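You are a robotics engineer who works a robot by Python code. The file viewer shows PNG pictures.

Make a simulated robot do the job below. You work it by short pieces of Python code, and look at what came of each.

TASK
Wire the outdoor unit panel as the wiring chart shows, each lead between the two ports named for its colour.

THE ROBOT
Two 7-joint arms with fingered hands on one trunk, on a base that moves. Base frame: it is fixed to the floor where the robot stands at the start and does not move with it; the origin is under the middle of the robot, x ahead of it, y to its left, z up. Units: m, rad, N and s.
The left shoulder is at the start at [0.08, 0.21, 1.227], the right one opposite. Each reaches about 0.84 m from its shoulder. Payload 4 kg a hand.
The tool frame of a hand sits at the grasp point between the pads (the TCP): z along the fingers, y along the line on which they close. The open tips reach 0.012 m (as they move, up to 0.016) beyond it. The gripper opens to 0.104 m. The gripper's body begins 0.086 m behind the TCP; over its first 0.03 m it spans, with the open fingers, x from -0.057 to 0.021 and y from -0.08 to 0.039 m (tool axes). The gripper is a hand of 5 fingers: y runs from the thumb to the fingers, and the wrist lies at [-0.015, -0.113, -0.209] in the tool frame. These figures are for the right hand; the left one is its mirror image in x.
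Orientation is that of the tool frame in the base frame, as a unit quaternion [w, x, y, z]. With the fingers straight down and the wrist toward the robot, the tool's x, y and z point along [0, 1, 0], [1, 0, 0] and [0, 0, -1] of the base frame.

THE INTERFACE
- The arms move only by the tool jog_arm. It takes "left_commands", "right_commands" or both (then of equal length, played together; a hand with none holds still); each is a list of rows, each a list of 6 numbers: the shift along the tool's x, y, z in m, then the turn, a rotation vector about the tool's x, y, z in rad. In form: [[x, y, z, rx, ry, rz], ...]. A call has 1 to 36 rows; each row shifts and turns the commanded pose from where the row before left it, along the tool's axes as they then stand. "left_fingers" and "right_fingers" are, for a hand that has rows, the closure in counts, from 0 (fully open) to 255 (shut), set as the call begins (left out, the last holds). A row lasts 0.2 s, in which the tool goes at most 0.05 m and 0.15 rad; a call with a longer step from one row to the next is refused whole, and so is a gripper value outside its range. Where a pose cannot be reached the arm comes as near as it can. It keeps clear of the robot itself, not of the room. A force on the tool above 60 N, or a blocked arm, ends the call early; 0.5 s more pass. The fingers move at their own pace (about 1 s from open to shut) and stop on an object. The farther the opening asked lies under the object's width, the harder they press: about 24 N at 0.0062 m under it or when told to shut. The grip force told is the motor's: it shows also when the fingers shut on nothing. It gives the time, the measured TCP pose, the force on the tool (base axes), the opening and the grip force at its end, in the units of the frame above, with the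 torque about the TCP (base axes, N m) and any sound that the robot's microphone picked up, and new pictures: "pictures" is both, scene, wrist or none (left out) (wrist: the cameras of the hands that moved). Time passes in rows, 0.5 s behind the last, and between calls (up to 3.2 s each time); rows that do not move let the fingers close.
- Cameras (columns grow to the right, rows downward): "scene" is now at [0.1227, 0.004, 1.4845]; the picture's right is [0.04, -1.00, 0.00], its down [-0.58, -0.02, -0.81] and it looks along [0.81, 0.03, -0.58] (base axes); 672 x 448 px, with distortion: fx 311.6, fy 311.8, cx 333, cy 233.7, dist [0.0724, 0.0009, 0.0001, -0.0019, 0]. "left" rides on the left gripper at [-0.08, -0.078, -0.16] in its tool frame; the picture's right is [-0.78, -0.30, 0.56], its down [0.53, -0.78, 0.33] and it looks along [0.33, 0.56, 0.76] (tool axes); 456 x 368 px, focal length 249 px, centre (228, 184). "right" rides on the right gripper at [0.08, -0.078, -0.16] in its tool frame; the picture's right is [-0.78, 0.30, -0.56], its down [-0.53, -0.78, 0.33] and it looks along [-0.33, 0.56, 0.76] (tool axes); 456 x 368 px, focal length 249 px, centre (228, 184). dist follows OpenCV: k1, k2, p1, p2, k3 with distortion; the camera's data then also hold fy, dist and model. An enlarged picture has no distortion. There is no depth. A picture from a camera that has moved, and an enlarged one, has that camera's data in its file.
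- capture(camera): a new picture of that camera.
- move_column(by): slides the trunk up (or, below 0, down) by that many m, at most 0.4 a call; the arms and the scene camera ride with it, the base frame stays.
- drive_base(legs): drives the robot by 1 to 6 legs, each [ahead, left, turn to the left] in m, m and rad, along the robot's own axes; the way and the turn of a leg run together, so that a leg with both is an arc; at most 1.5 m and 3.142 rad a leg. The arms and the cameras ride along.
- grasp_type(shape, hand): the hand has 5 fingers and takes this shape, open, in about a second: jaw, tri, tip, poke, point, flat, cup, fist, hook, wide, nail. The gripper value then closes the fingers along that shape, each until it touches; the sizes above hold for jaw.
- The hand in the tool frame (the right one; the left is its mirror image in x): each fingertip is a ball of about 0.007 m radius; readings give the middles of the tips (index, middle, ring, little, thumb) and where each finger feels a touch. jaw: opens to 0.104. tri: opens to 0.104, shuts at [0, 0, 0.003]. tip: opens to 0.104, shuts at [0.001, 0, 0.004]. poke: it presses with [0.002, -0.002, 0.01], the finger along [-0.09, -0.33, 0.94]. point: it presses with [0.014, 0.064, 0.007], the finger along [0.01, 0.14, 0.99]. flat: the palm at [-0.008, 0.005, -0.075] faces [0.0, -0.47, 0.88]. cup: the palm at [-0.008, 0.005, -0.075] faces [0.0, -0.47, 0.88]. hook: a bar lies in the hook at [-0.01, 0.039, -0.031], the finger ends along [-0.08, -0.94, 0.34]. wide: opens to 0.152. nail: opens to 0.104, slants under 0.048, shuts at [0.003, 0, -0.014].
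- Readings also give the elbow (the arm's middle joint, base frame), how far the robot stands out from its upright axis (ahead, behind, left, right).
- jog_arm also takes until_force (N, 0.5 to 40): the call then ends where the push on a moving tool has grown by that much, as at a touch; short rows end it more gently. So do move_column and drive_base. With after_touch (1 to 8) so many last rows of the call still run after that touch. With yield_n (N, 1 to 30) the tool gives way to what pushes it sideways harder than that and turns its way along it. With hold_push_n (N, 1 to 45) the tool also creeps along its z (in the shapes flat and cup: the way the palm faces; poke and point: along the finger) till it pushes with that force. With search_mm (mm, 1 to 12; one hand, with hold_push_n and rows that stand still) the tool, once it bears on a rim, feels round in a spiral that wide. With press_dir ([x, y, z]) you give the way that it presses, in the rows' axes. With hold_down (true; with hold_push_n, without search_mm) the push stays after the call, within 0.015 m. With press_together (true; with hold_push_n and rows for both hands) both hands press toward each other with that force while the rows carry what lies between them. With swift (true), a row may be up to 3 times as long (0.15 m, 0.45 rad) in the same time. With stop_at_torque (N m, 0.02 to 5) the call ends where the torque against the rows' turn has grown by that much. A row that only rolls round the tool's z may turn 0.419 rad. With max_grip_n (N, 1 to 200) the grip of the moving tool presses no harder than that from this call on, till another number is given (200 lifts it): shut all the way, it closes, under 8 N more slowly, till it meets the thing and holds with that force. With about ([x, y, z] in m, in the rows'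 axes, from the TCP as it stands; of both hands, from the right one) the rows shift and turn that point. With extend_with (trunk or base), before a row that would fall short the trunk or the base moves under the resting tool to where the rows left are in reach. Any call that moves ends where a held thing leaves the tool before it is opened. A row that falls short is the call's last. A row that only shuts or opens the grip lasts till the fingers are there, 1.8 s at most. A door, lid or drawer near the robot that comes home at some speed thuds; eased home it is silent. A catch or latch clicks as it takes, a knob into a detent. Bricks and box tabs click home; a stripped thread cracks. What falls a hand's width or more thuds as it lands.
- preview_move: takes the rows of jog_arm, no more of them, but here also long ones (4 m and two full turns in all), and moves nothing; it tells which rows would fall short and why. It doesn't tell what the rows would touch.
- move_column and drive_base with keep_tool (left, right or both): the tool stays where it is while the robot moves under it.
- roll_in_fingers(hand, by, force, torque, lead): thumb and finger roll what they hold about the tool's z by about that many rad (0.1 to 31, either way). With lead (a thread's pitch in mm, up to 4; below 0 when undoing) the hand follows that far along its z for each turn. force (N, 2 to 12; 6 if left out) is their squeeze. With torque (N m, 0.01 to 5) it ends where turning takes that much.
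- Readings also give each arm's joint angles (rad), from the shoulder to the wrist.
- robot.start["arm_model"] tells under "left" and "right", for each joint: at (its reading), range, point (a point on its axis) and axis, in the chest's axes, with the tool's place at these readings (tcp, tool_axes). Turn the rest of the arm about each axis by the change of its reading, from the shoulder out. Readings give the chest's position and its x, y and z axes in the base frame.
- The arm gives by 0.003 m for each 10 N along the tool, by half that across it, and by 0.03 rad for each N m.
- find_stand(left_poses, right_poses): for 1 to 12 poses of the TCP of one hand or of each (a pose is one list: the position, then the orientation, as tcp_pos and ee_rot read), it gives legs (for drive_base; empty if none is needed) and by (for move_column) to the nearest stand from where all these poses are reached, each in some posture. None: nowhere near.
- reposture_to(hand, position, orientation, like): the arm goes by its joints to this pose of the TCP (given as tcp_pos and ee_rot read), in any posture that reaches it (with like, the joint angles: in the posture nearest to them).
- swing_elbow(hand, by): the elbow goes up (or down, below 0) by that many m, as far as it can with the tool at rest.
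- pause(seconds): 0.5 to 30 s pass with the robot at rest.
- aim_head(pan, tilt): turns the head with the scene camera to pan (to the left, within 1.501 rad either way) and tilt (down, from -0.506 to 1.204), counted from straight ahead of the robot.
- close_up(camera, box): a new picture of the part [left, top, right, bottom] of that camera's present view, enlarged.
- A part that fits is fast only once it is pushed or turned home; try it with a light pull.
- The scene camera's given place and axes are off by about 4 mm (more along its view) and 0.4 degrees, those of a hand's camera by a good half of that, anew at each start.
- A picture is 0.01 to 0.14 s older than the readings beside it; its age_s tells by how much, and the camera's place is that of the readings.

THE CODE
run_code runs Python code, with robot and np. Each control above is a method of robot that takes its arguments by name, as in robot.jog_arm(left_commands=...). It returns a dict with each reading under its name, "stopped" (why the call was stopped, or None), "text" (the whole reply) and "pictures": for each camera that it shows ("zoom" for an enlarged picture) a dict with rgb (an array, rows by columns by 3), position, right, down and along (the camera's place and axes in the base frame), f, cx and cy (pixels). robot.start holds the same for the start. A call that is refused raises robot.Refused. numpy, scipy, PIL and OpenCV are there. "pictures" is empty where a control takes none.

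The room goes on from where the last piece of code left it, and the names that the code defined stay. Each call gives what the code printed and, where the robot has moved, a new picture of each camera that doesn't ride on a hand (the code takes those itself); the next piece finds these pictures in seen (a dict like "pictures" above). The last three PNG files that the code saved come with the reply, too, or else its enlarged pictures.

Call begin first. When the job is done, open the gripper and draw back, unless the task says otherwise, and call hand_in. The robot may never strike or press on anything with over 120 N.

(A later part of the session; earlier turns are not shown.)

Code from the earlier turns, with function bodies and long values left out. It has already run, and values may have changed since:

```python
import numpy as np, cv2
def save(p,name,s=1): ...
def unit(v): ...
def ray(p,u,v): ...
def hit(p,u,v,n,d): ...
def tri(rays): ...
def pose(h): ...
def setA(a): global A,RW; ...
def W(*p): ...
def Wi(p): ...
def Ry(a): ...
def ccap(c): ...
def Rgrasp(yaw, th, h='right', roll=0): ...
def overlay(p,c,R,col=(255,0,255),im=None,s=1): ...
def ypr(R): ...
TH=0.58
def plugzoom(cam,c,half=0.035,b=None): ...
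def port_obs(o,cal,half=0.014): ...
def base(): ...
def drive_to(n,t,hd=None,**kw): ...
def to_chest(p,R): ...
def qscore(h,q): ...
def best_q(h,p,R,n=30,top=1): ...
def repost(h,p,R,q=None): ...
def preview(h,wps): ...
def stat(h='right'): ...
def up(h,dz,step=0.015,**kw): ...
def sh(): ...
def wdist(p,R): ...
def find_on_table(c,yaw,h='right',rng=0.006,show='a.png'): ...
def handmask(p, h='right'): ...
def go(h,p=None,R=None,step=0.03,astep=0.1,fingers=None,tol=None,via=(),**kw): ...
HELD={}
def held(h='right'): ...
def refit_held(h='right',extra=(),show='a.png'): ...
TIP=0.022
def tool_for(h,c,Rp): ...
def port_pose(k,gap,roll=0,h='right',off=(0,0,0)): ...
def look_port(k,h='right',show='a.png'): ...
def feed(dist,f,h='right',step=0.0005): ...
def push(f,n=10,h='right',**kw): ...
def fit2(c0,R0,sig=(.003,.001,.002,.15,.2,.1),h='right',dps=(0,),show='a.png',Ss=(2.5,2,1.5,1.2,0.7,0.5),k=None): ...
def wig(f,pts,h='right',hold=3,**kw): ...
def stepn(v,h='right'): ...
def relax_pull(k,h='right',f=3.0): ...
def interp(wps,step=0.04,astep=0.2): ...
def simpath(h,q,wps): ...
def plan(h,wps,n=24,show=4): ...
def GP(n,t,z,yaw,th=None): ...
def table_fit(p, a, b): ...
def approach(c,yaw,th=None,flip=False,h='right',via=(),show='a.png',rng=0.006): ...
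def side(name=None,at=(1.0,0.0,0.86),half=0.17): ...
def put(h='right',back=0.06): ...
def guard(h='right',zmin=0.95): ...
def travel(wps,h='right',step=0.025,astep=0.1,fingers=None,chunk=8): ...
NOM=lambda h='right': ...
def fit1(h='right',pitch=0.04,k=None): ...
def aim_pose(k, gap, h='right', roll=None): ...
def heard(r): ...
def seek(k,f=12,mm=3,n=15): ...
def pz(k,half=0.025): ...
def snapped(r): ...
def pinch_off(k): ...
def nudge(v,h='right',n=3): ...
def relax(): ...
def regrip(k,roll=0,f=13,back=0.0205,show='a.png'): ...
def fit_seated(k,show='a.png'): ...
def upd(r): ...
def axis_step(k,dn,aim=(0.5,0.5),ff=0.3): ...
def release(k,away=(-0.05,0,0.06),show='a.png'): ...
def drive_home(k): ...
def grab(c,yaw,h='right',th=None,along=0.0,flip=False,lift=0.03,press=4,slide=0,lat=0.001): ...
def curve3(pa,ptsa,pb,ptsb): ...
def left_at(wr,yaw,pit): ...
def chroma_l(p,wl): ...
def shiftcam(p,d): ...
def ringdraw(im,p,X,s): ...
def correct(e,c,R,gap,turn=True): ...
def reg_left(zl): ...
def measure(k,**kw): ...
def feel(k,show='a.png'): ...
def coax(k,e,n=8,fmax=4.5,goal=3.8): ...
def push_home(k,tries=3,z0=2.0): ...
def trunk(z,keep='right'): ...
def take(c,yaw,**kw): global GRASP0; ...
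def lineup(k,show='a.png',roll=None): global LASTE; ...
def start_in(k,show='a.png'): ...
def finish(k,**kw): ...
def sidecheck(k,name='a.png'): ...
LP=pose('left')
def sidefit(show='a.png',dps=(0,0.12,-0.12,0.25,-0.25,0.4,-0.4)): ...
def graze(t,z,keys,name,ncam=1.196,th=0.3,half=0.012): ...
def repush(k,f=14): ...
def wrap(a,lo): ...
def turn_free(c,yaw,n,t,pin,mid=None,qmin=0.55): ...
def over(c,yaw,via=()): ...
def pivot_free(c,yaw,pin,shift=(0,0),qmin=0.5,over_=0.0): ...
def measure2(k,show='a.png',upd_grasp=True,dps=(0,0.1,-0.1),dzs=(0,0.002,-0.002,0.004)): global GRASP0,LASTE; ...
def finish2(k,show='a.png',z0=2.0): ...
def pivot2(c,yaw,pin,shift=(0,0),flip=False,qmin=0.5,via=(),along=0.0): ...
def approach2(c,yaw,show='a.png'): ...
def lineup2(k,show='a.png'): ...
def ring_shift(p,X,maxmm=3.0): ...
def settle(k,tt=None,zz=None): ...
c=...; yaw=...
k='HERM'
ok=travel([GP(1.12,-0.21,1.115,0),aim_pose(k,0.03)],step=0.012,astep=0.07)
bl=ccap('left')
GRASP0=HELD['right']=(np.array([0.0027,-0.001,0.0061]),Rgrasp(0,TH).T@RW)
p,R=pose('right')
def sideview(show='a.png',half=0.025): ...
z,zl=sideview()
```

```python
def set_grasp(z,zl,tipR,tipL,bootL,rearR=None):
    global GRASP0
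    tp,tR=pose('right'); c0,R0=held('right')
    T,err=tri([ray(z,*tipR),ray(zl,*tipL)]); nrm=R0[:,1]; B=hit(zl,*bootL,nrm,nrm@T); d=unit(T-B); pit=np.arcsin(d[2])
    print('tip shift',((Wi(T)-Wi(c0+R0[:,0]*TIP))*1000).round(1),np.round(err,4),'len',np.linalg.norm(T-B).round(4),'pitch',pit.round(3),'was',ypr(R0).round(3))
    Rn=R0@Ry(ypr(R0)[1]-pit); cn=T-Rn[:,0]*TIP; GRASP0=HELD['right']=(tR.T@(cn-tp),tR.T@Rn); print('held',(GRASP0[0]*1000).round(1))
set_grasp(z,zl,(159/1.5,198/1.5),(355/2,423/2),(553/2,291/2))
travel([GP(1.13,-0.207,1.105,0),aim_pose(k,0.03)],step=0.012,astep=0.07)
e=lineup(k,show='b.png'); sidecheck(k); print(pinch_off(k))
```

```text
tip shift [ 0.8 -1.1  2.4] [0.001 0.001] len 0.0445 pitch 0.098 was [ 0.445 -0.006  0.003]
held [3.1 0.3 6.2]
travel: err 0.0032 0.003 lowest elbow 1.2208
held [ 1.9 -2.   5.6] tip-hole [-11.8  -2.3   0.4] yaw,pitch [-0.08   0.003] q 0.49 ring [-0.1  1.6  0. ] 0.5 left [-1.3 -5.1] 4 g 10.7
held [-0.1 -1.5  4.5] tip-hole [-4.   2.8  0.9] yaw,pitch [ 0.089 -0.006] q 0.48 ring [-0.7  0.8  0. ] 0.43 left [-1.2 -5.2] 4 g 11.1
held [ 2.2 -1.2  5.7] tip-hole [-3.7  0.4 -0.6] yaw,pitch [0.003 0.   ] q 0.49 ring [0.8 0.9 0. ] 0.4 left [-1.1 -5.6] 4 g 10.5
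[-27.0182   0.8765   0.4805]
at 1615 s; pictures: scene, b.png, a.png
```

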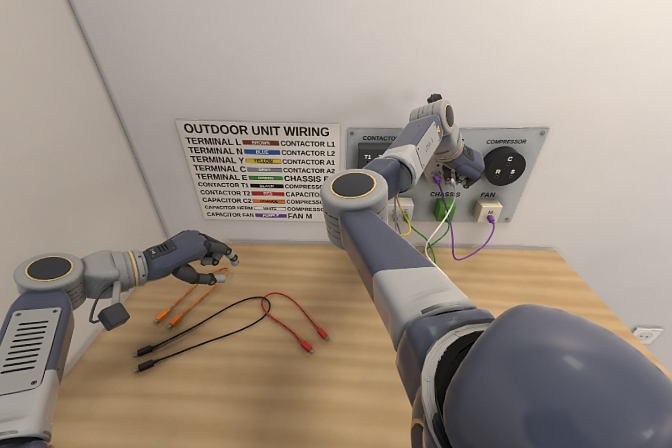

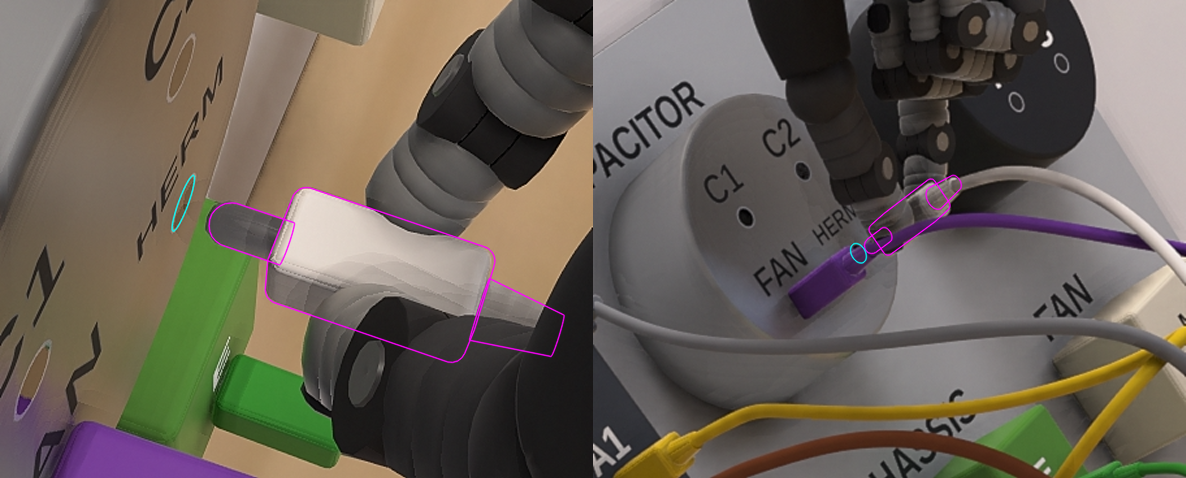

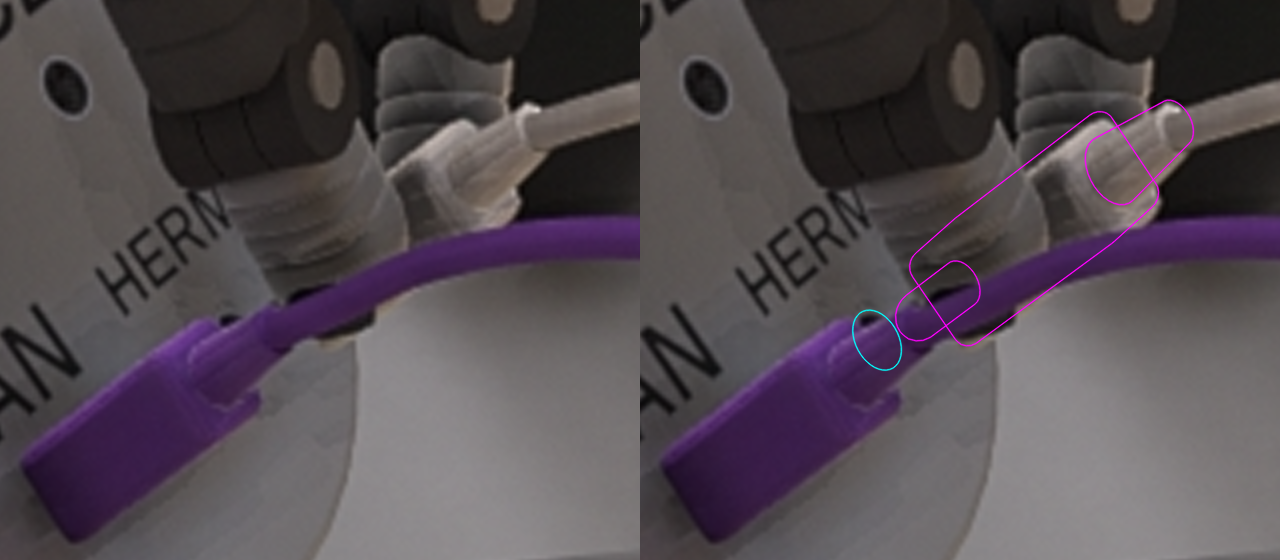

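```python
nudge((0,0,0.001))
e=start_in(k,show='b.png')
if e[0]>1.6: finish2(k)
```

```text
first touch: tip by arm [1.4 1.3 0.6] F [-1.  -0.1 -0.8] pinch [-21.3   1.6   2.4]
held [ 2.8 -0.3  6. ] tip-hole [1.9 0.2 0.6] yaw,pitch [-0.006  0.001] q 0.44 ring [0.9 0.9 0. ] 0.4 left [-1.2 -5.3] 4 g 23.6
  tip [ 2.7 -0.1  1.3] F [-2.8 -0.2 -0.4] g 24.1
  tip [ 3.2 -0.   1.4] F [-3.3  0.1  0.3] g 24.1
  tip [ 3.2 -0.   1.4] F [-3.2 -0.2 -0.4] g 23.6
  tip [ 3.6 -0.7  2.1] F [-4.7  0.1  0.4] g 24.2
  tip [ 3.6 -0.7  2. ] F [-4.6 -0.2  0.7] g 23.6
  tip [ 3.6 -0.7  2. ] F [-4.9  0.3  0.4] g 24.0
  tip [ 3.6 -0.6  2.2] F [-3.5  0.4  0.3] g 23.5
held [1.4 0.3 5.3] tip-hole [2.6 0.9 2.2] yaw,pitch [0.002 0.001] q 0.41 ring [ 0.6 -1.6  0. ] 0.4 left [-1.1 -5.4] 3 g 23.5
moved [ 2.8788  1.3086 -1.    ] F [-11.0358  -1.4595   2.2   ] [-10.3308  -0.7639   1.87  ] w 0.0049 24.1
  pinch [-17.1   2.    2.4]
>> 1631.2 heard: snap
moved [ 4.4994 -0.4071 -1.    ] F [-10.4643  -0.5466   1.6   ] [-9.5906 -0.3794  2.45  ] w 0.0052 24.3
['heard: snap']
  pinch [-12.1   1.9   1.5]
moved [-0.8406 -0.1529  0.2   ] F [-11.8775  -0.4943   2.6   ] [-12.6356  -0.0219   2.39  ] w 0.0052 23.4
moved [ 0.1968 -0.0356  0.2   ] F [-12.3518  -0.3069   0.7   ] [-12.1611   0.5224   0.87  ] w 0.005 23.8
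  settle pinch [-12.9   1.7   2. ]
off target right 0.0041 0
HERM snap True
at 1641 s; pictures: scene, b.png, a.png
```

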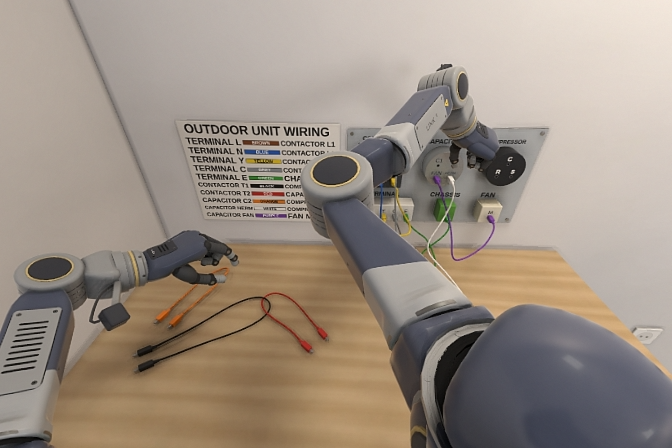

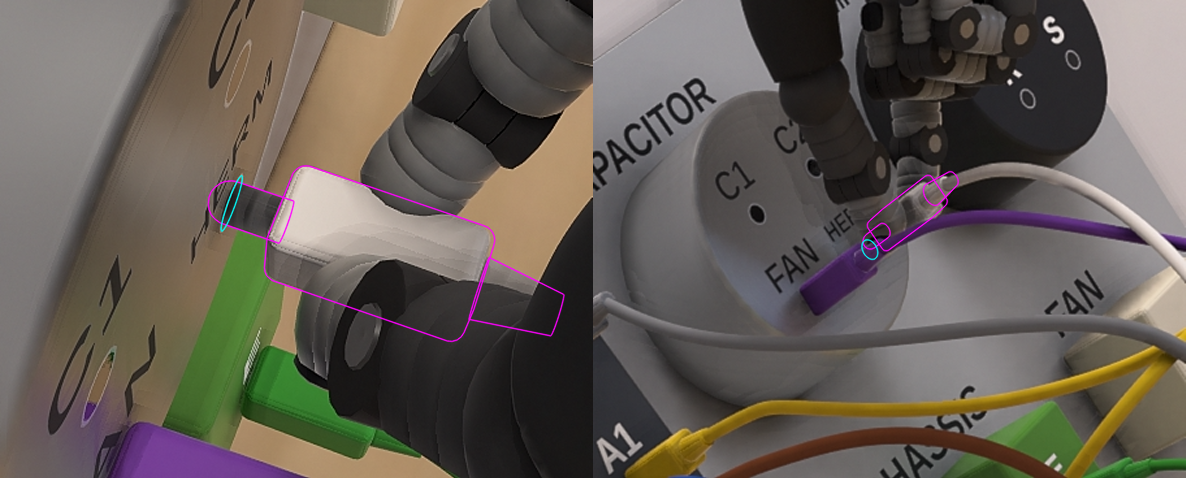

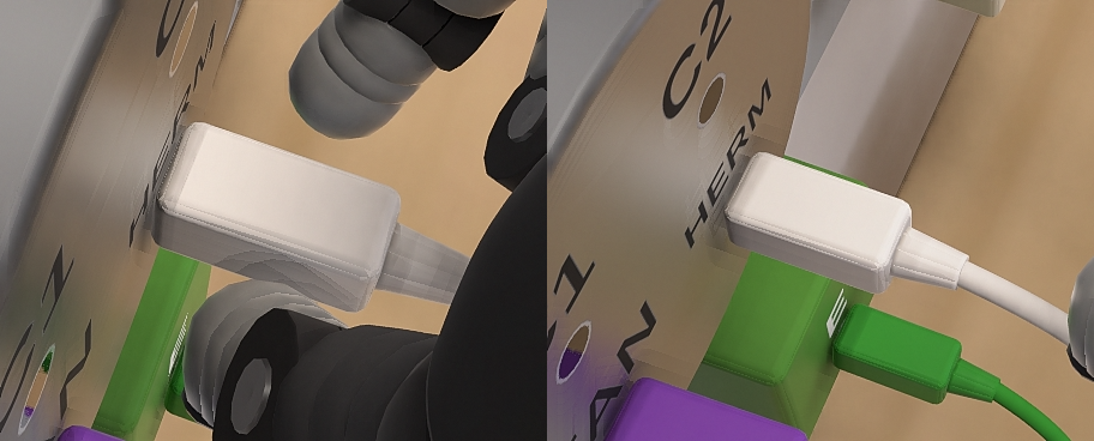

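```python
travel([GP(1.0,-0.24,1.16,0),GP(0.88,-0.30,1.02,0.3,0.25)]); stat()
b=ccap('right'); save(b,'a.png',2); zl=plugzoom('left',W(0.95,-0.24,0.85),0.08); save(zl,'b.png',1.5)
```

```text
travel: err 0.0048 0.004 lowest elbow 1.2714
tcp [ 0.8754 -0.2988  1.0206] q [ 0.42  1.84  1.64  1.93 -1.32 -0.88 -0.39] elbow [0.785 0.085 1.271] w 0.0193 F 0.1 t 1645.0
at 1645 s; pictures: scene, a.png, b.png
```

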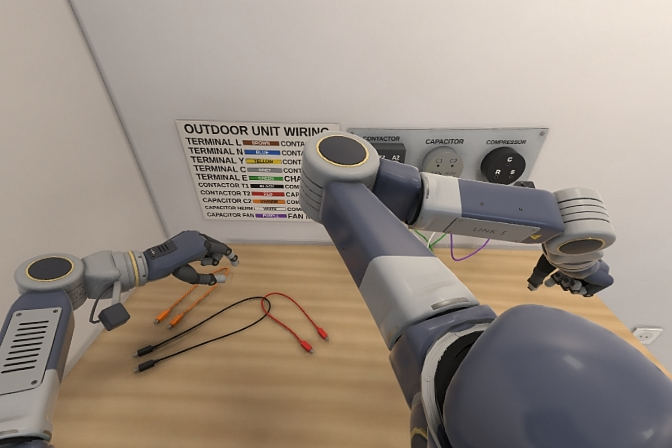

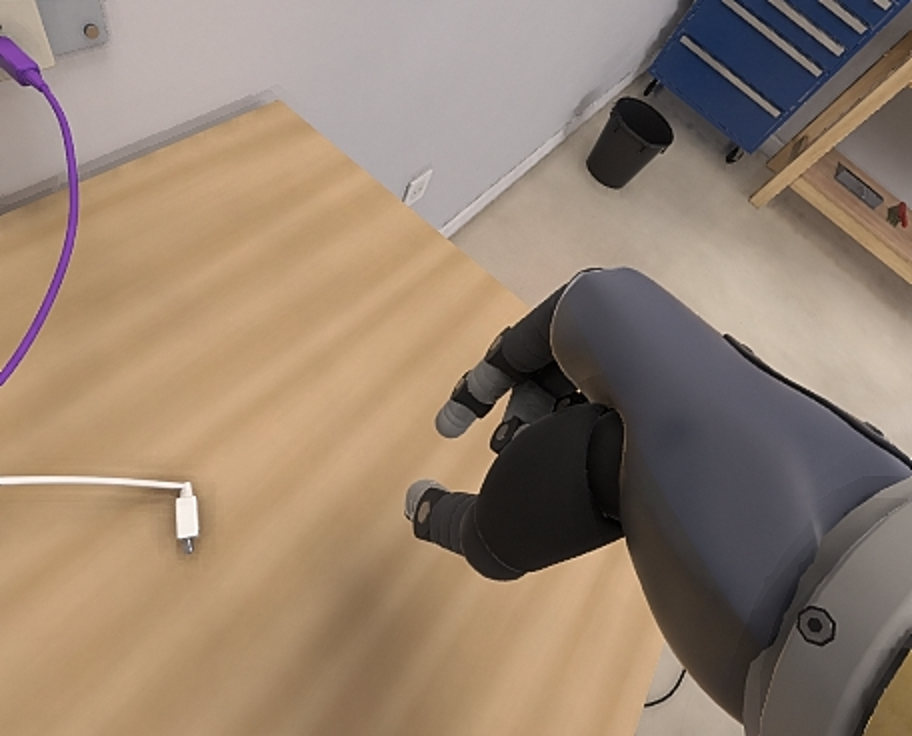

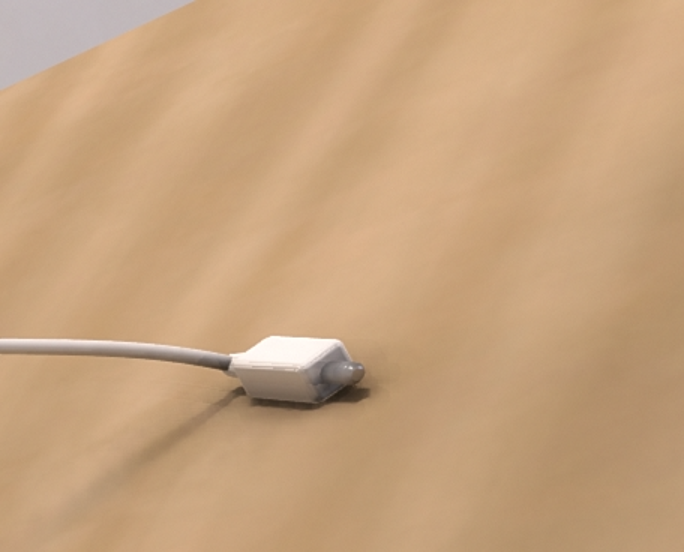

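```python
cw_,yw_=table_fit(b,(187/2,516/2),(189/2,554/2))
wps=[GP(0.92,-0.26,0.98,1.3,0.3),GP(*Wi(cw_+[0,0,0.07]),yw_)]
tx=preview('right',wps+[GP(*Wi(cw_+[0,0,0.006]),yw_)]); print(tx[:250])
if tx.startswith('every') and travel(wps,step=0.018,astep=0.09):
    c,yaw,q=approach2(cw_,yw_); stat()
    zl=plugzoom('left',c,0.06); save(zl,'b.png',1.3)
```

```text
[ 0.9678 -0.2453  0.8272] 2.46
right hand would fall short: row 6, 7 (row 6: joint 4 at its end (1 is at the shoulder); short by 0.007 m and 0.087 rad; no clear posture reaches the last pose from here; it does with the base 0.0 m ahead and -0.1 to the left; it does with the tool t
at 1645 s; pictures: scene
```

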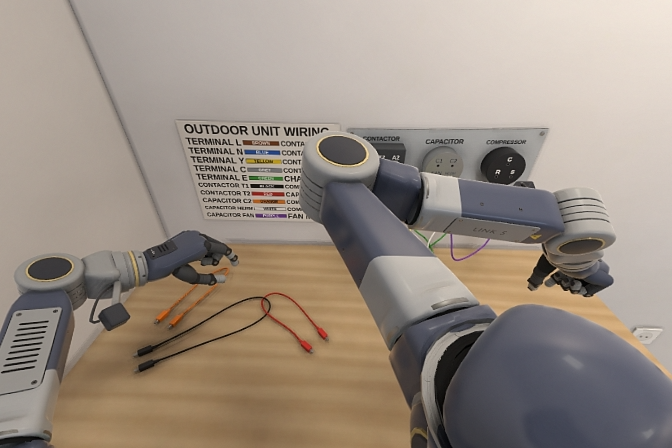

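```python
travel(wps[:1]); trunk(1.08,keep='both'); print(wdist(*GP(*Wi(cw_+[0,0,0.006]),yw_)))
tx=preview('right',wps[1:]+[GP(*Wi(cw_+[0,0,0.003]),yw_)]); print(tx[:350])
if tx.startswith('every') and travel(wps[1:],step=0.018,astep=0.09):
    c,yaw,q=approach2(cw_,yw_); stat()
    zl=plugzoom('left',c,0.06); save(zl,'b.png',1.3)
```

```text
travel: err 0.001 0.004 lowest elbow 1.2442
chest z 1.1709 left z 1.028
0.624135759329772
right hand would fall short: row 3, 4 (row 3: joint 4 at its end (1 is at the shoulder); short by 0.006 m and 0.07 rad; no clear posture reaches the last pose from here; it does with the base 0.0 m ahead and -0.1 to the left; it does with the tool turned by [0.087, -0.471, -0.192] rad about the base axes; with extend_with the robot looks for a plac
at 1649 s; pictures: scene
```

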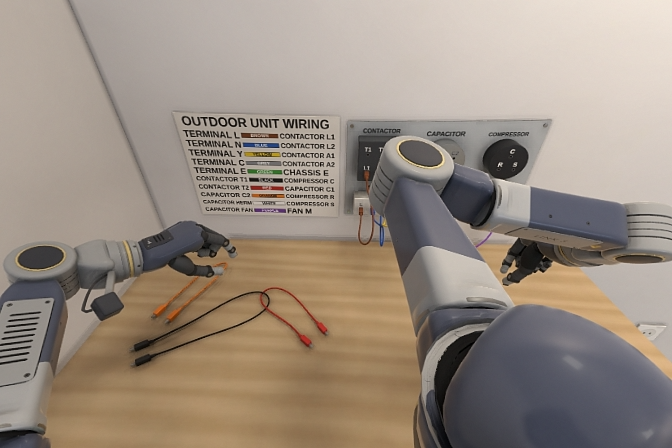

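```python
r=pivot2(cw_,yw_,1.75,shift=(-0.025,0.06))
b=ccap('right'); save(b,'a.png',1.5); stat()
```

```text
travel: err 0.0018 0.005 lowest elbow 1.1669
fit [ 0.9682 -0.2426  0.8272] yaw 2.455 q 0.94
fit [ 0.9679 -0.2417  0.8272] yaw 2.454 q 0.76
touch at [ 0.9693 -0.2432  0.8325] aim [ 0.9685 -0.2409  0.833 ]
z 0.8328 w 0.0134 in hand [ 0.0019 -0.0001  0.0056] Fz 0.4
travel: err 0.0031 0.006 lowest elbow 1.1619
put at [ 0.9578 -0.1707  0.8272] yaw 1.76 z 0.8318
tcp [ 0.9577 -0.1722  0.9019] q [ 0.45  1.66  1.85  1.69 -0.96 -1.32 -1.72] elbow [0.8   0.08  1.196] w 0.026 F 0.0 t 1669.3
at 1669 s; pictures: scene, c.png, a.png
```

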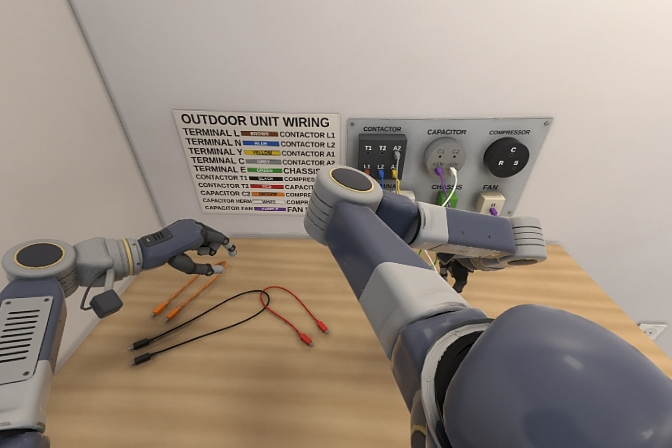

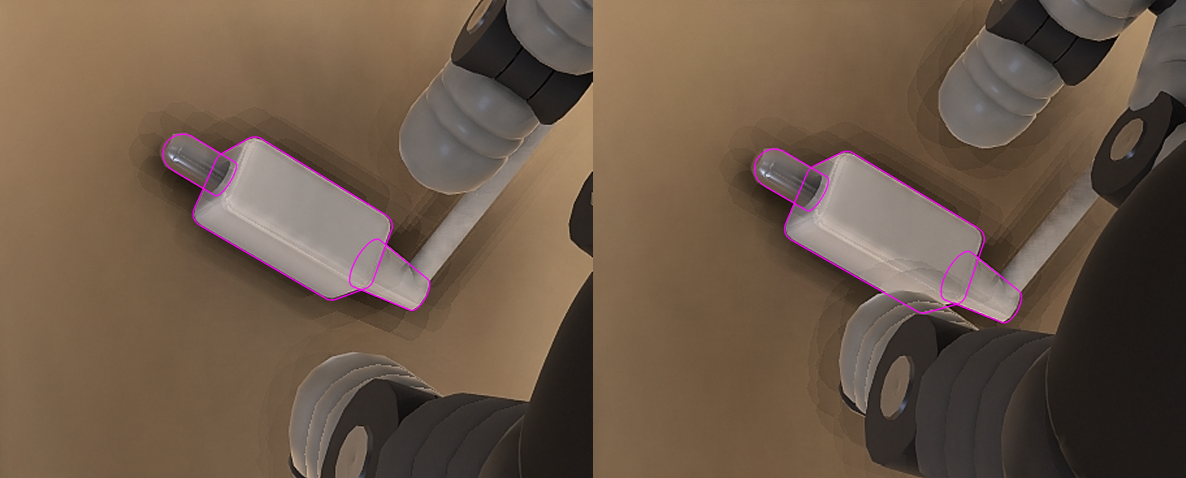

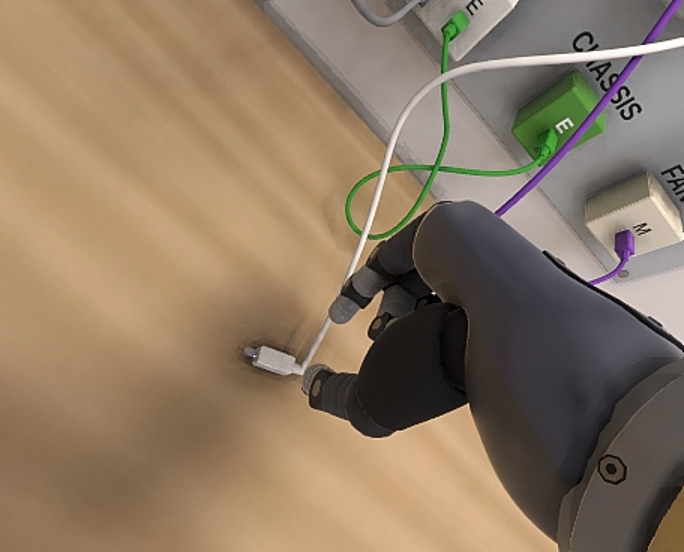

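```python
cw_,yw_=table_fit(b,(273/1.5,360/1.5),(244/1.5,351/1.5))
wps=[GP(*Wi(cw_+[0,0,0.07]),yw_)]
tx=preview('right',wps+[GP(*Wi(cw_+[0,0,0.003]),yw_)]); print(tx[:100])
if tx.startswith('every') and travel(wps,step=0.018,astep=0.09):
    c,yaw,q=approach2(cw_,yw_); stat()
    zl=plugzoom('left',c,0.05); save(zl,'b.png',1.3)
```

```text
[ 0.9604 -0.1703  0.8272] 1.92
every row is in reach
right fingertips at the last pose, as now bent (base frame): [[0.992, 0.015, 0
travel: err 0.0012 0.005 lowest elbow 1.1852
fit [ 0.961  -0.1728  0.8272] yaw 1.903 q 0.75
fit [ 0.9613 -0.1723  0.8272] yaw 1.9 q 0.82
tcp [ 0.96   -0.1765  0.8475] q [ 0.96  1.49  2.04  1.07 -1.09 -1.68 -1.49] elbow [ 0.822 -0.072  1.149] w 0.026 F 0.1 t 1673.6
at 1674 s; pictures: scene, a.png, b.png
```

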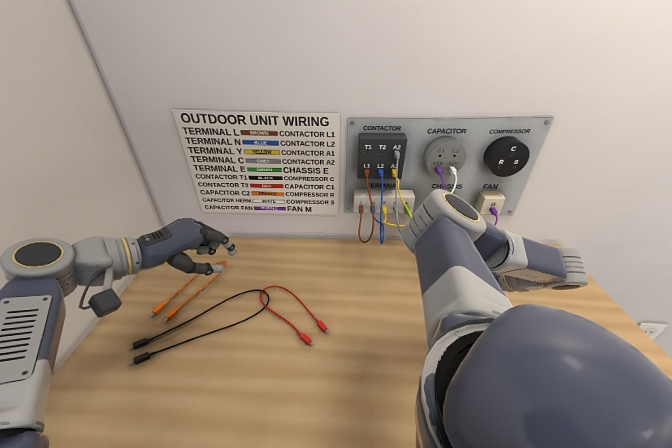

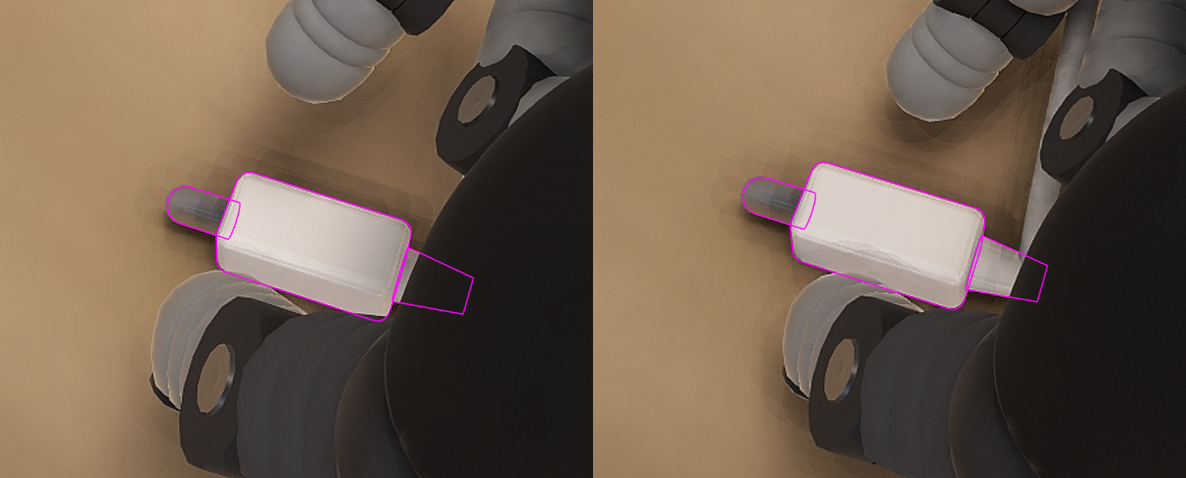

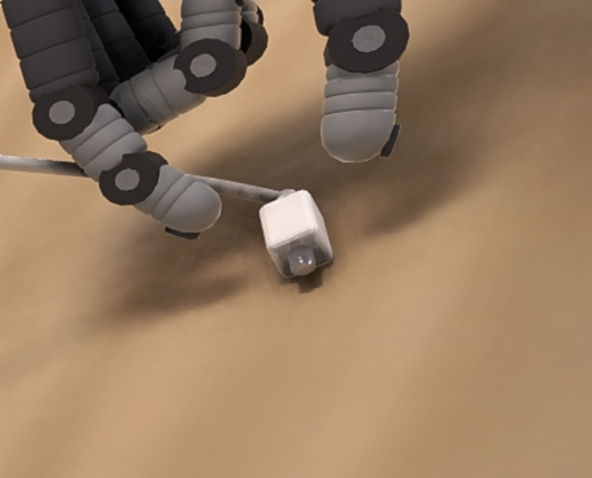

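```python
k='S'
ok=take(c,yaw,lift=0.02)
if ok:
    a=plugzoom('right',held('right')[0],0.03)['rgb']
    ok=travel([GP(0.96,-0.17,0.95,1.8),GP(0.99,-0.20,1.06,1.4),GP(1.03,-0.28,1.11,0.6)],step=0.012,astep=0.07)
    trunk(1.22,keep='right')
    ok=ok and travel([GP(1.11,-0.35,1.115,0.45)],step=0.012,astep=0.07); stat()
    z,zl=sideview()
    bl=ccap('left'); save(bl,'c.png',1.5)
```

```text
touch at [ 0.9651 -0.1757  0.8331] aim [ 0.9639 -0.1767  0.833 ]
z 0.833 w 0.0036 in hand [ 0.0004 -0.0026  0.0072] Fz 4.1
off target right 0.0041 0
travel: err 0.0016 0.008 lowest elbow 1.2117
chest z 1.2209 left z 1.0822
travel: err 0.0019 0.004 lowest elbow 1.244
tcp [ 1.1092 -0.3505  1.1167] q [ 0.82  1.66  1.46  1.05 -1.07 -1.03  0.11] elbow [ 0.825 -0.028  1.244] w 0.0027 F 10.4 t 1692.7
reg [ 2.2064 -0.0956] 3 -> mm [ 1.2059 -0.0523]
at 1693 s; pictures: scene, a.png, b.png, c.png
```

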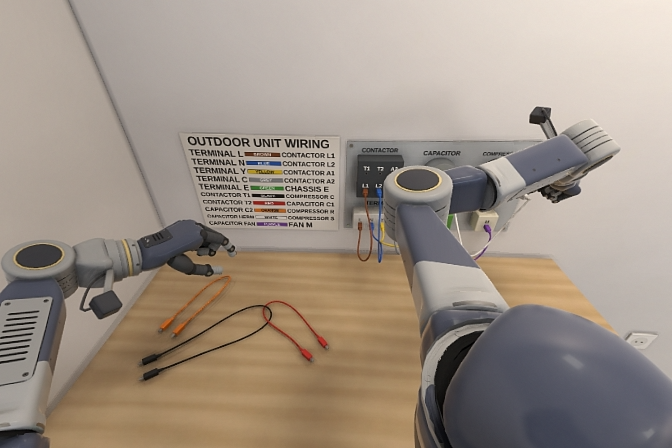

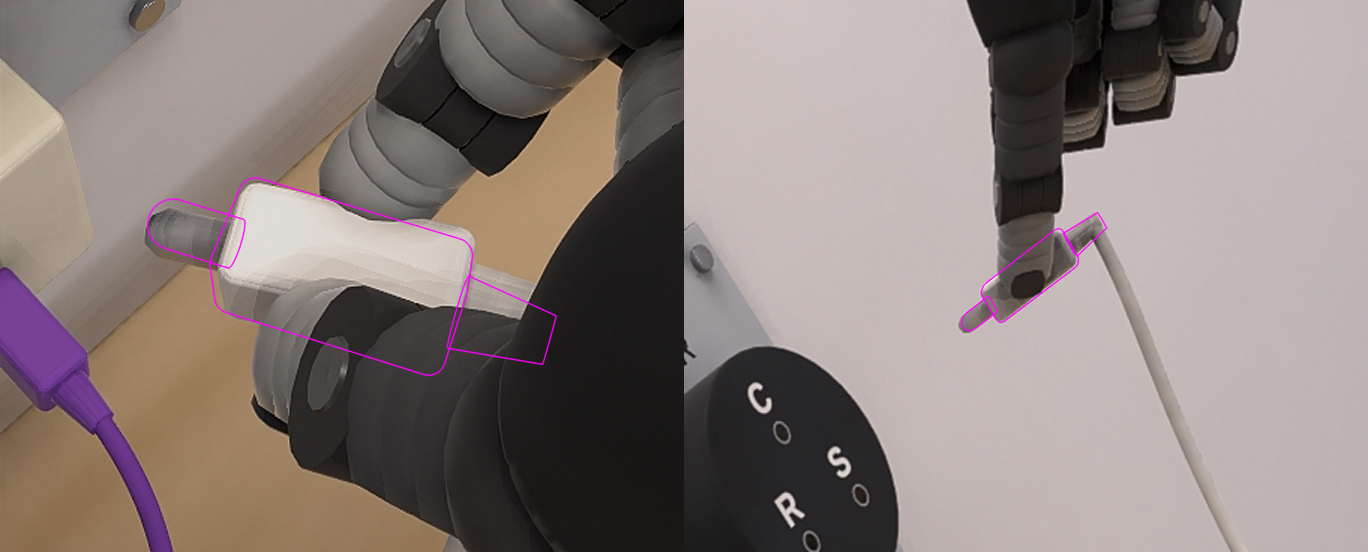

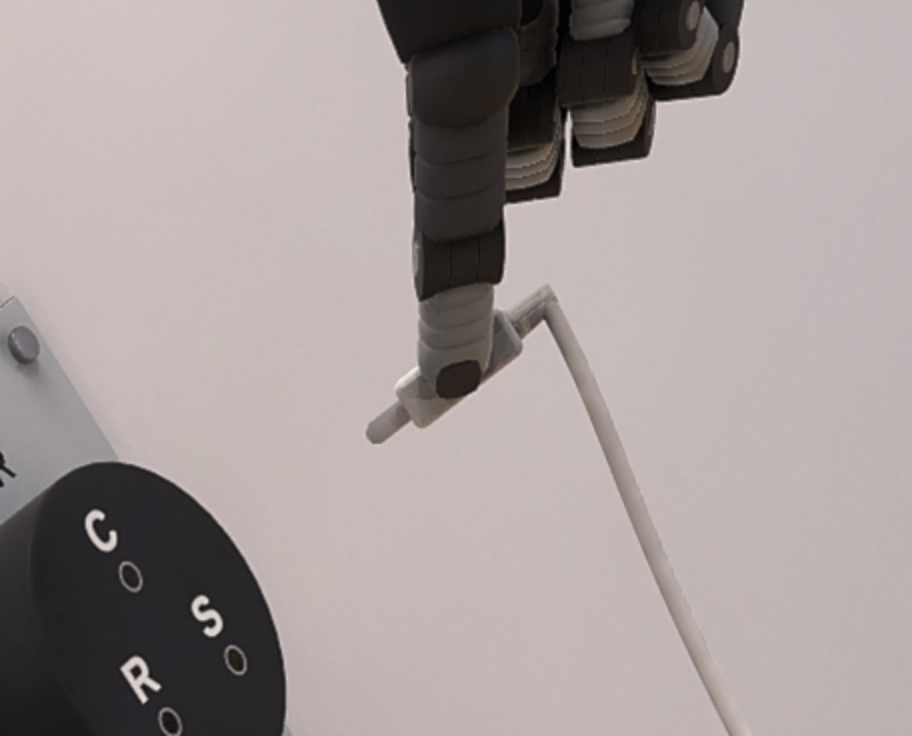

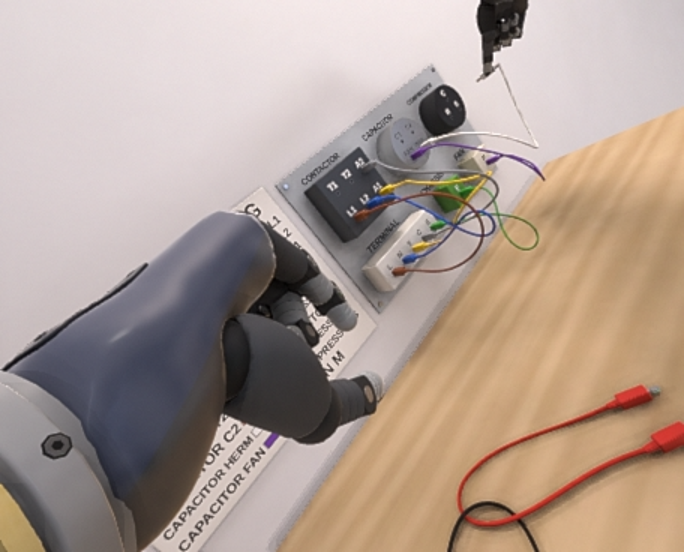

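```python
travel([GP(1.13,-0.36,1.10,0),aim_pose(k,0.03)],step=0.012,astep=0.07)
e=lineup(k,show='b.png'); sidecheck(k); print(pinch_off(k)); stat()
```

```text
travel: err 0.0018 0.004 lowest elbow 1.2037
off target right 0.0032 0.004
held [-0.7  0.1  6.5] tip-hole [-12.8  -2.2  -3.1] yaw,pitch [0.076 0.002] q 0.46 ring [-1.2  0.9  0. ] 0.59 left [2.3 0.1] 3 g 10.9
held [ 0.  -1.6  7. ] tip-hole [-4.3 -0.1  1.3] yaw,pitch [ 0.002 -0.004] q 0.54 ring [0.7 1.  0. ] 0.52 left [ 2.4 -0.1] 3 g 10.7
held [-1.  -0.7  6.3] tip-hole [-2.9  0.8  1.2] yaw,pitch [ 0.002 -0.004] q 0.52 ring [-1.2  1.1  0. ] 0.48 left [2.2 0. ] 2 g 10.6
held [-0.4 -0.9  6.7] tip-hole [-3.8  0.5 -0.4] yaw,pitch [ 0.002 -0.004] q 0.53 ring [-0.6  0.6  0. ] 0.49 left [ 2.2 -0. ] 3 g 10.6
[-27.1509   0.7923   2.8586]
tcp [ 1.1763 -0.3629  1.0888] q [ 0.89  1.52  1.17  0.54 -1.57 -0.96  1.31] elbow [ 0.824 -0.053  1.203] w 0.0025 F 10.6 t 1699.1
at 1699 s; pictures: scene, b.png, a.png
```

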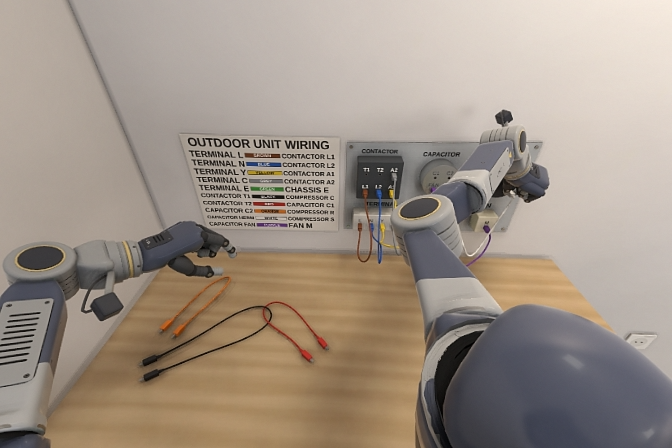

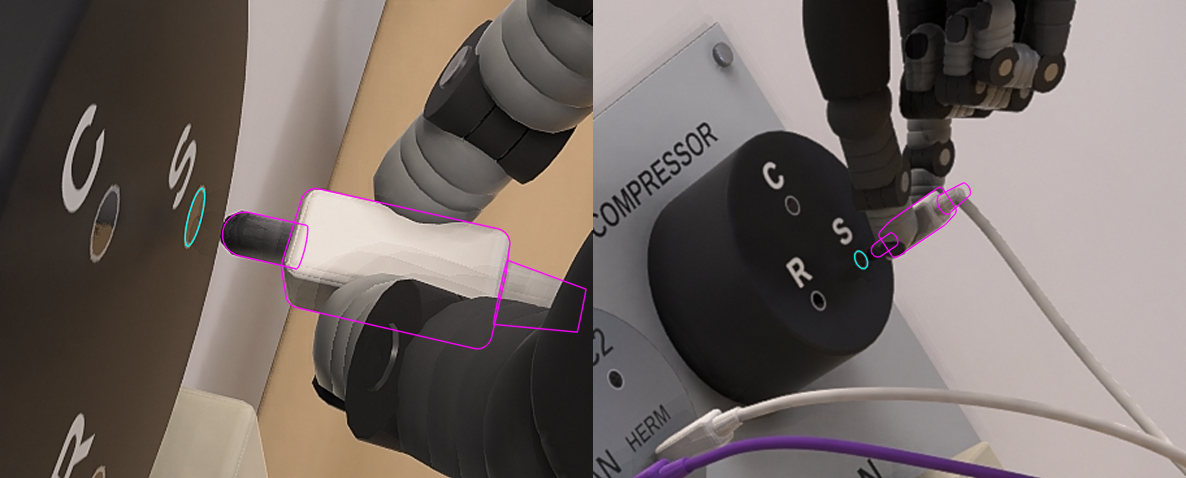

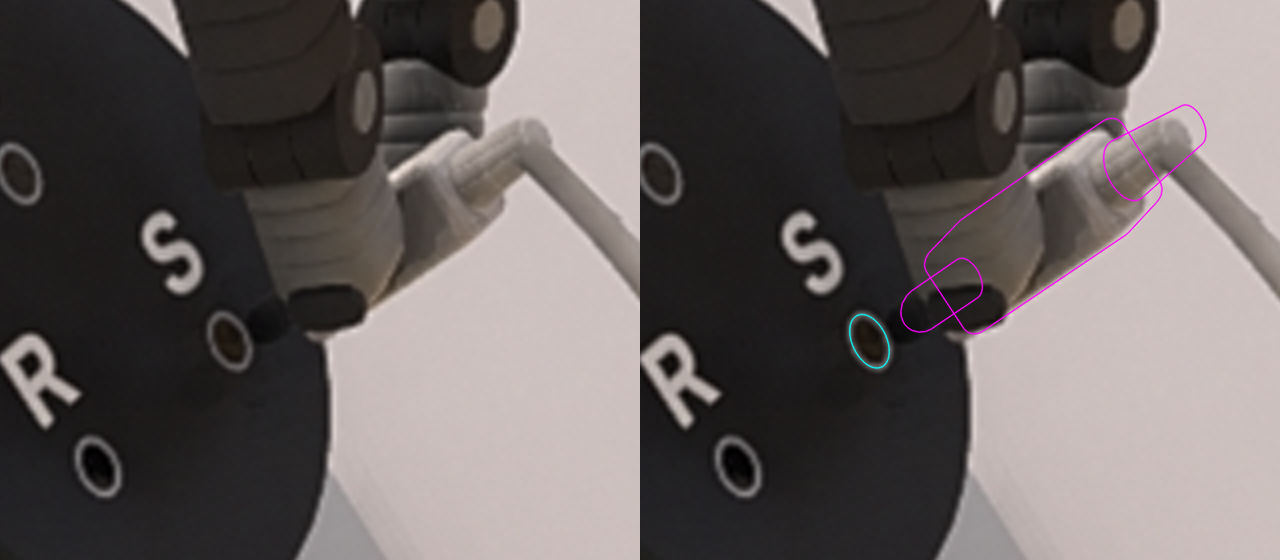

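```python
e=start_in(k,show='b.png')
if e[0]>1.6: finish2(k,z0=2.6)
stat()
```

```text
first touch: tip by arm [ 1.8  1.1 -2.3] F [-1.  -2.5  0.1] pinch [-20.6   0.7   1.2]
held [0.8 2.3 7.5] tip-hole [ 2.1 -1.  -2.3] yaw,pitch [ 0.027 -0.005] q 0.48 ring [ 0.3 -0.1  0. ] 0.44 left [-2.7 -1.9] 2 g 14.0
  tip [ 1.9 -0.3 -1. ] F [-2.1 -0.1  0.4] g 12.0
  tip [ 3.5 -1.2 -0.2] F [-2.4 -0.6 -0. ] g 12.6
  tip [ 3.9 -0.9 -0.1] F [-3.2  0.2  0.4] g 24.5
  tip [ 4.  -1.   0.1] F [-4.1  0.2  0.4] g 24.1
held [-0.9 -1.3  6.4] tip-hole [2.8 0.2 0.1] yaw,pitch [ 0.014 -0.005] q 0.47 ring [-0.2  1.   0. ] 0.43 left [-3.  -1.8] 3 g 24.1
moved [3.9801 0.0932 0.5   ] F [-11.6012   0.4719   2.    ] [-10.6016  -0.0137   1.65  ] w 0.0004 23.6
  pinch [-15.7  -0.4   3.3]
>> 1711.7 heard: snap
moved [ 2.7793  2.4444 -1.2   ] F [-11.1898   0.4992   1.9   ] [-10.2469   0.3185   2.16  ] w 0.0005 24.2
['heard: snap']
  pinch [-11.8   2.2   2.5]
moved [-0.1602 -0.8856  0.9   ] F [-12.6826  -0.4504   1.6   ] [-12.9357  -0.4452   1.24  ] w 0.0004 23.9
moved [ 0.3758 -0.1696  0.2   ] F [-12.558    0.2385   0.4   ] [-12.4348  -0.485    0.8   ] w 0.0004 23.5
  settle pinch [-12.9   1.3   3.2]
S snap True
tcp [ 1.1392 -0.3616  1.1467] q [ 0.8   1.59  1.16  0.78 -1.49 -1.05  1.1 ] elbow [ 0.824 -0.027  1.222] w 0.0203 F 0.0 t 1721.5
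at 1722 s; pictures: scene, b.png, a.png
```

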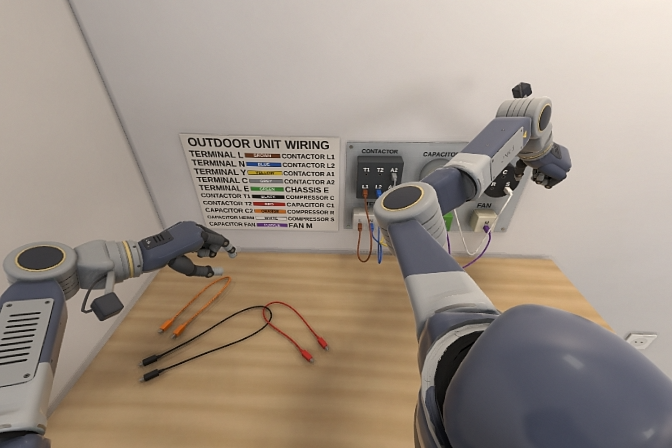

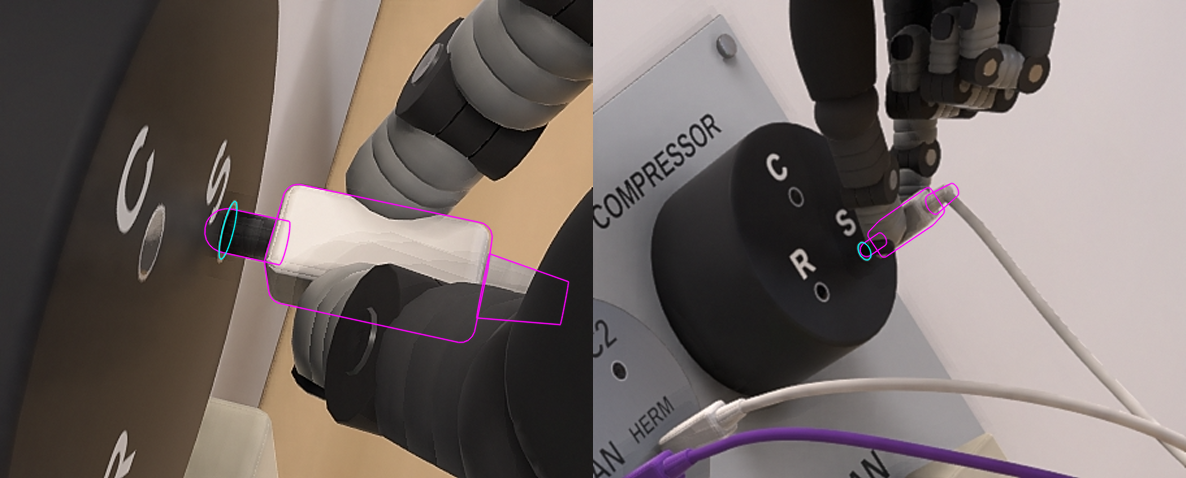

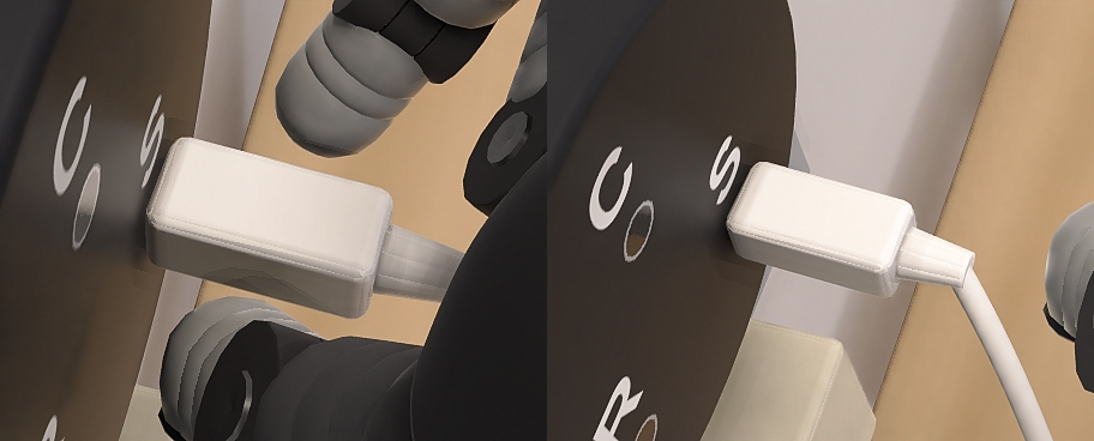

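```python
travel([GP(1.0,-0.25,1.18,0),GP(0.92,-0.05,1.10,0.5)])
LP2=(W(0.70,0.36,1.0),LP[1]); print(preview('left',[LP2])[:60]); travel([LP2],h='left'); stat('left')
travel([GP(0.88,0.12,1.02,1.5,0.2)]); stat()
b=ccap('right'); save(b,'a.png',2)
wps=[GP(0.85,0.14,0.96,2.6,0.3),GP(0.85,0.14,0.92,3.9,0.3),GP(0.859,0.148,0.88,3.95),GP(0.859,0.148,0.833,3.95)]
print(preview('right',wps)[:300], wdist(*wps[-1]))
```

```text
travel: err 0.0035 0.006 lowest elbow 1.1668
every row is in reach
left fingertips at the last pose, as n
travel: err 0.0019 0.003 lowest elbow 0.9677
tcp [0.7011 0.3593 0.9986] q [-0.15  0.61  0.09  1.33  1.29 -1.65 -1.21] elbow [0.359 0.353 0.968] w 0.0243 F 0.1 t 1730.2
travel: err 0.002 0.003 lowest elbow 1.1103
tcp [0.8807 0.1186 1.0213] q [-0.66  1.21  1.34  2.12 -0.9  -1.45 -0.41] elbow [0.542 0.242 1.11 ] w 0.0204 F 0.0 t 1733.8
every row is in reach
right fingertips at the last pose, as now bent (base frame): [[0.801, 0.306, 0.829], [0.838, 0.323, 0.867], [0.852, 0.337, 0.865], [0.859, 0.348, 0.864], [0.831, 0.287, 0.83]] 0.5861471677114956
at 1734 s; pictures: scene, a.png
```

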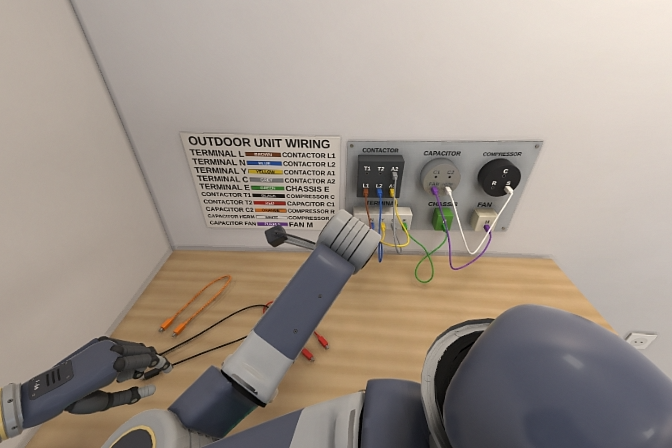

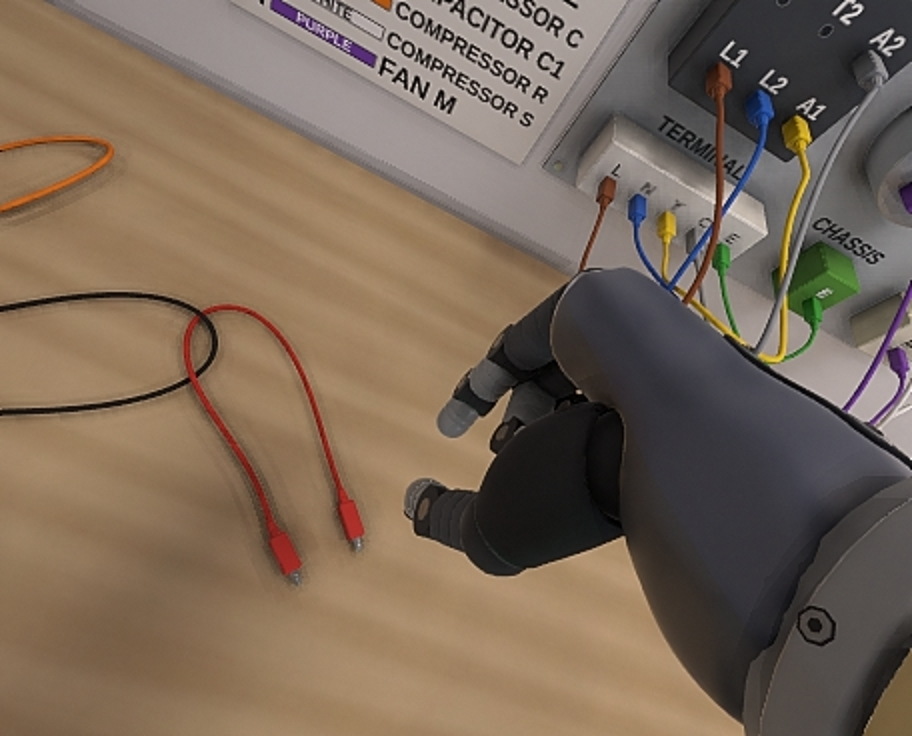

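```python
cr,yr=table_fit(b,(284/2,552/2),(297/2,583/2)); yr=wrap(yr,0.5)
upd(robot.move_column(by=-0.05)); upd(robot.swing_elbow(hand='right',by=0.08))
wps=[GP(0.85,0.14,0.96,2.6,0.3),GP(0.85,0.14,0.92,yr,0.3),GP(*Wi(cr+[0,0,0.05]),yr)]
tx=preview('right',wps+[GP(*Wi(cr+[0,0,0.003]),yr)]); print(tx[:200])
if tx.startswith('every') and travel(wps,step=0.018,astep=0.09):
    c,yaw,q=approach2(cr,yr); stat()
```

```text
[0.8582 0.151  0.8272] -2.34
every row is in reach
right fingertips at the last pose, as now bent (base frame): [[0.802, 0.309, 0.825], [0.839, 0.326, 0.864], [0.853, 0.34, 0.862], [0.86, 0.35, 0.861], [0.832, 0.29, 0.826]]
travel: err 0.0038 0.004 lowest elbow 1.1507
off target right 0.0045 0.003
fit [0.8587 0.1506 0.8272] yaw -2.313 q 0.61
fit [0.8593 0.1506 0.8271] yaw -2.316 q 0.75
tcp [0.8624 0.1488 0.8491] q [ 0.15  1.45  2.15  0.57 -1.82 -1.98 -2.09] elbow [0.758 0.153 1.145] w 0.0242 F 0.1 t 1746.5
at 1746 s; pictures: scene, a.png
```

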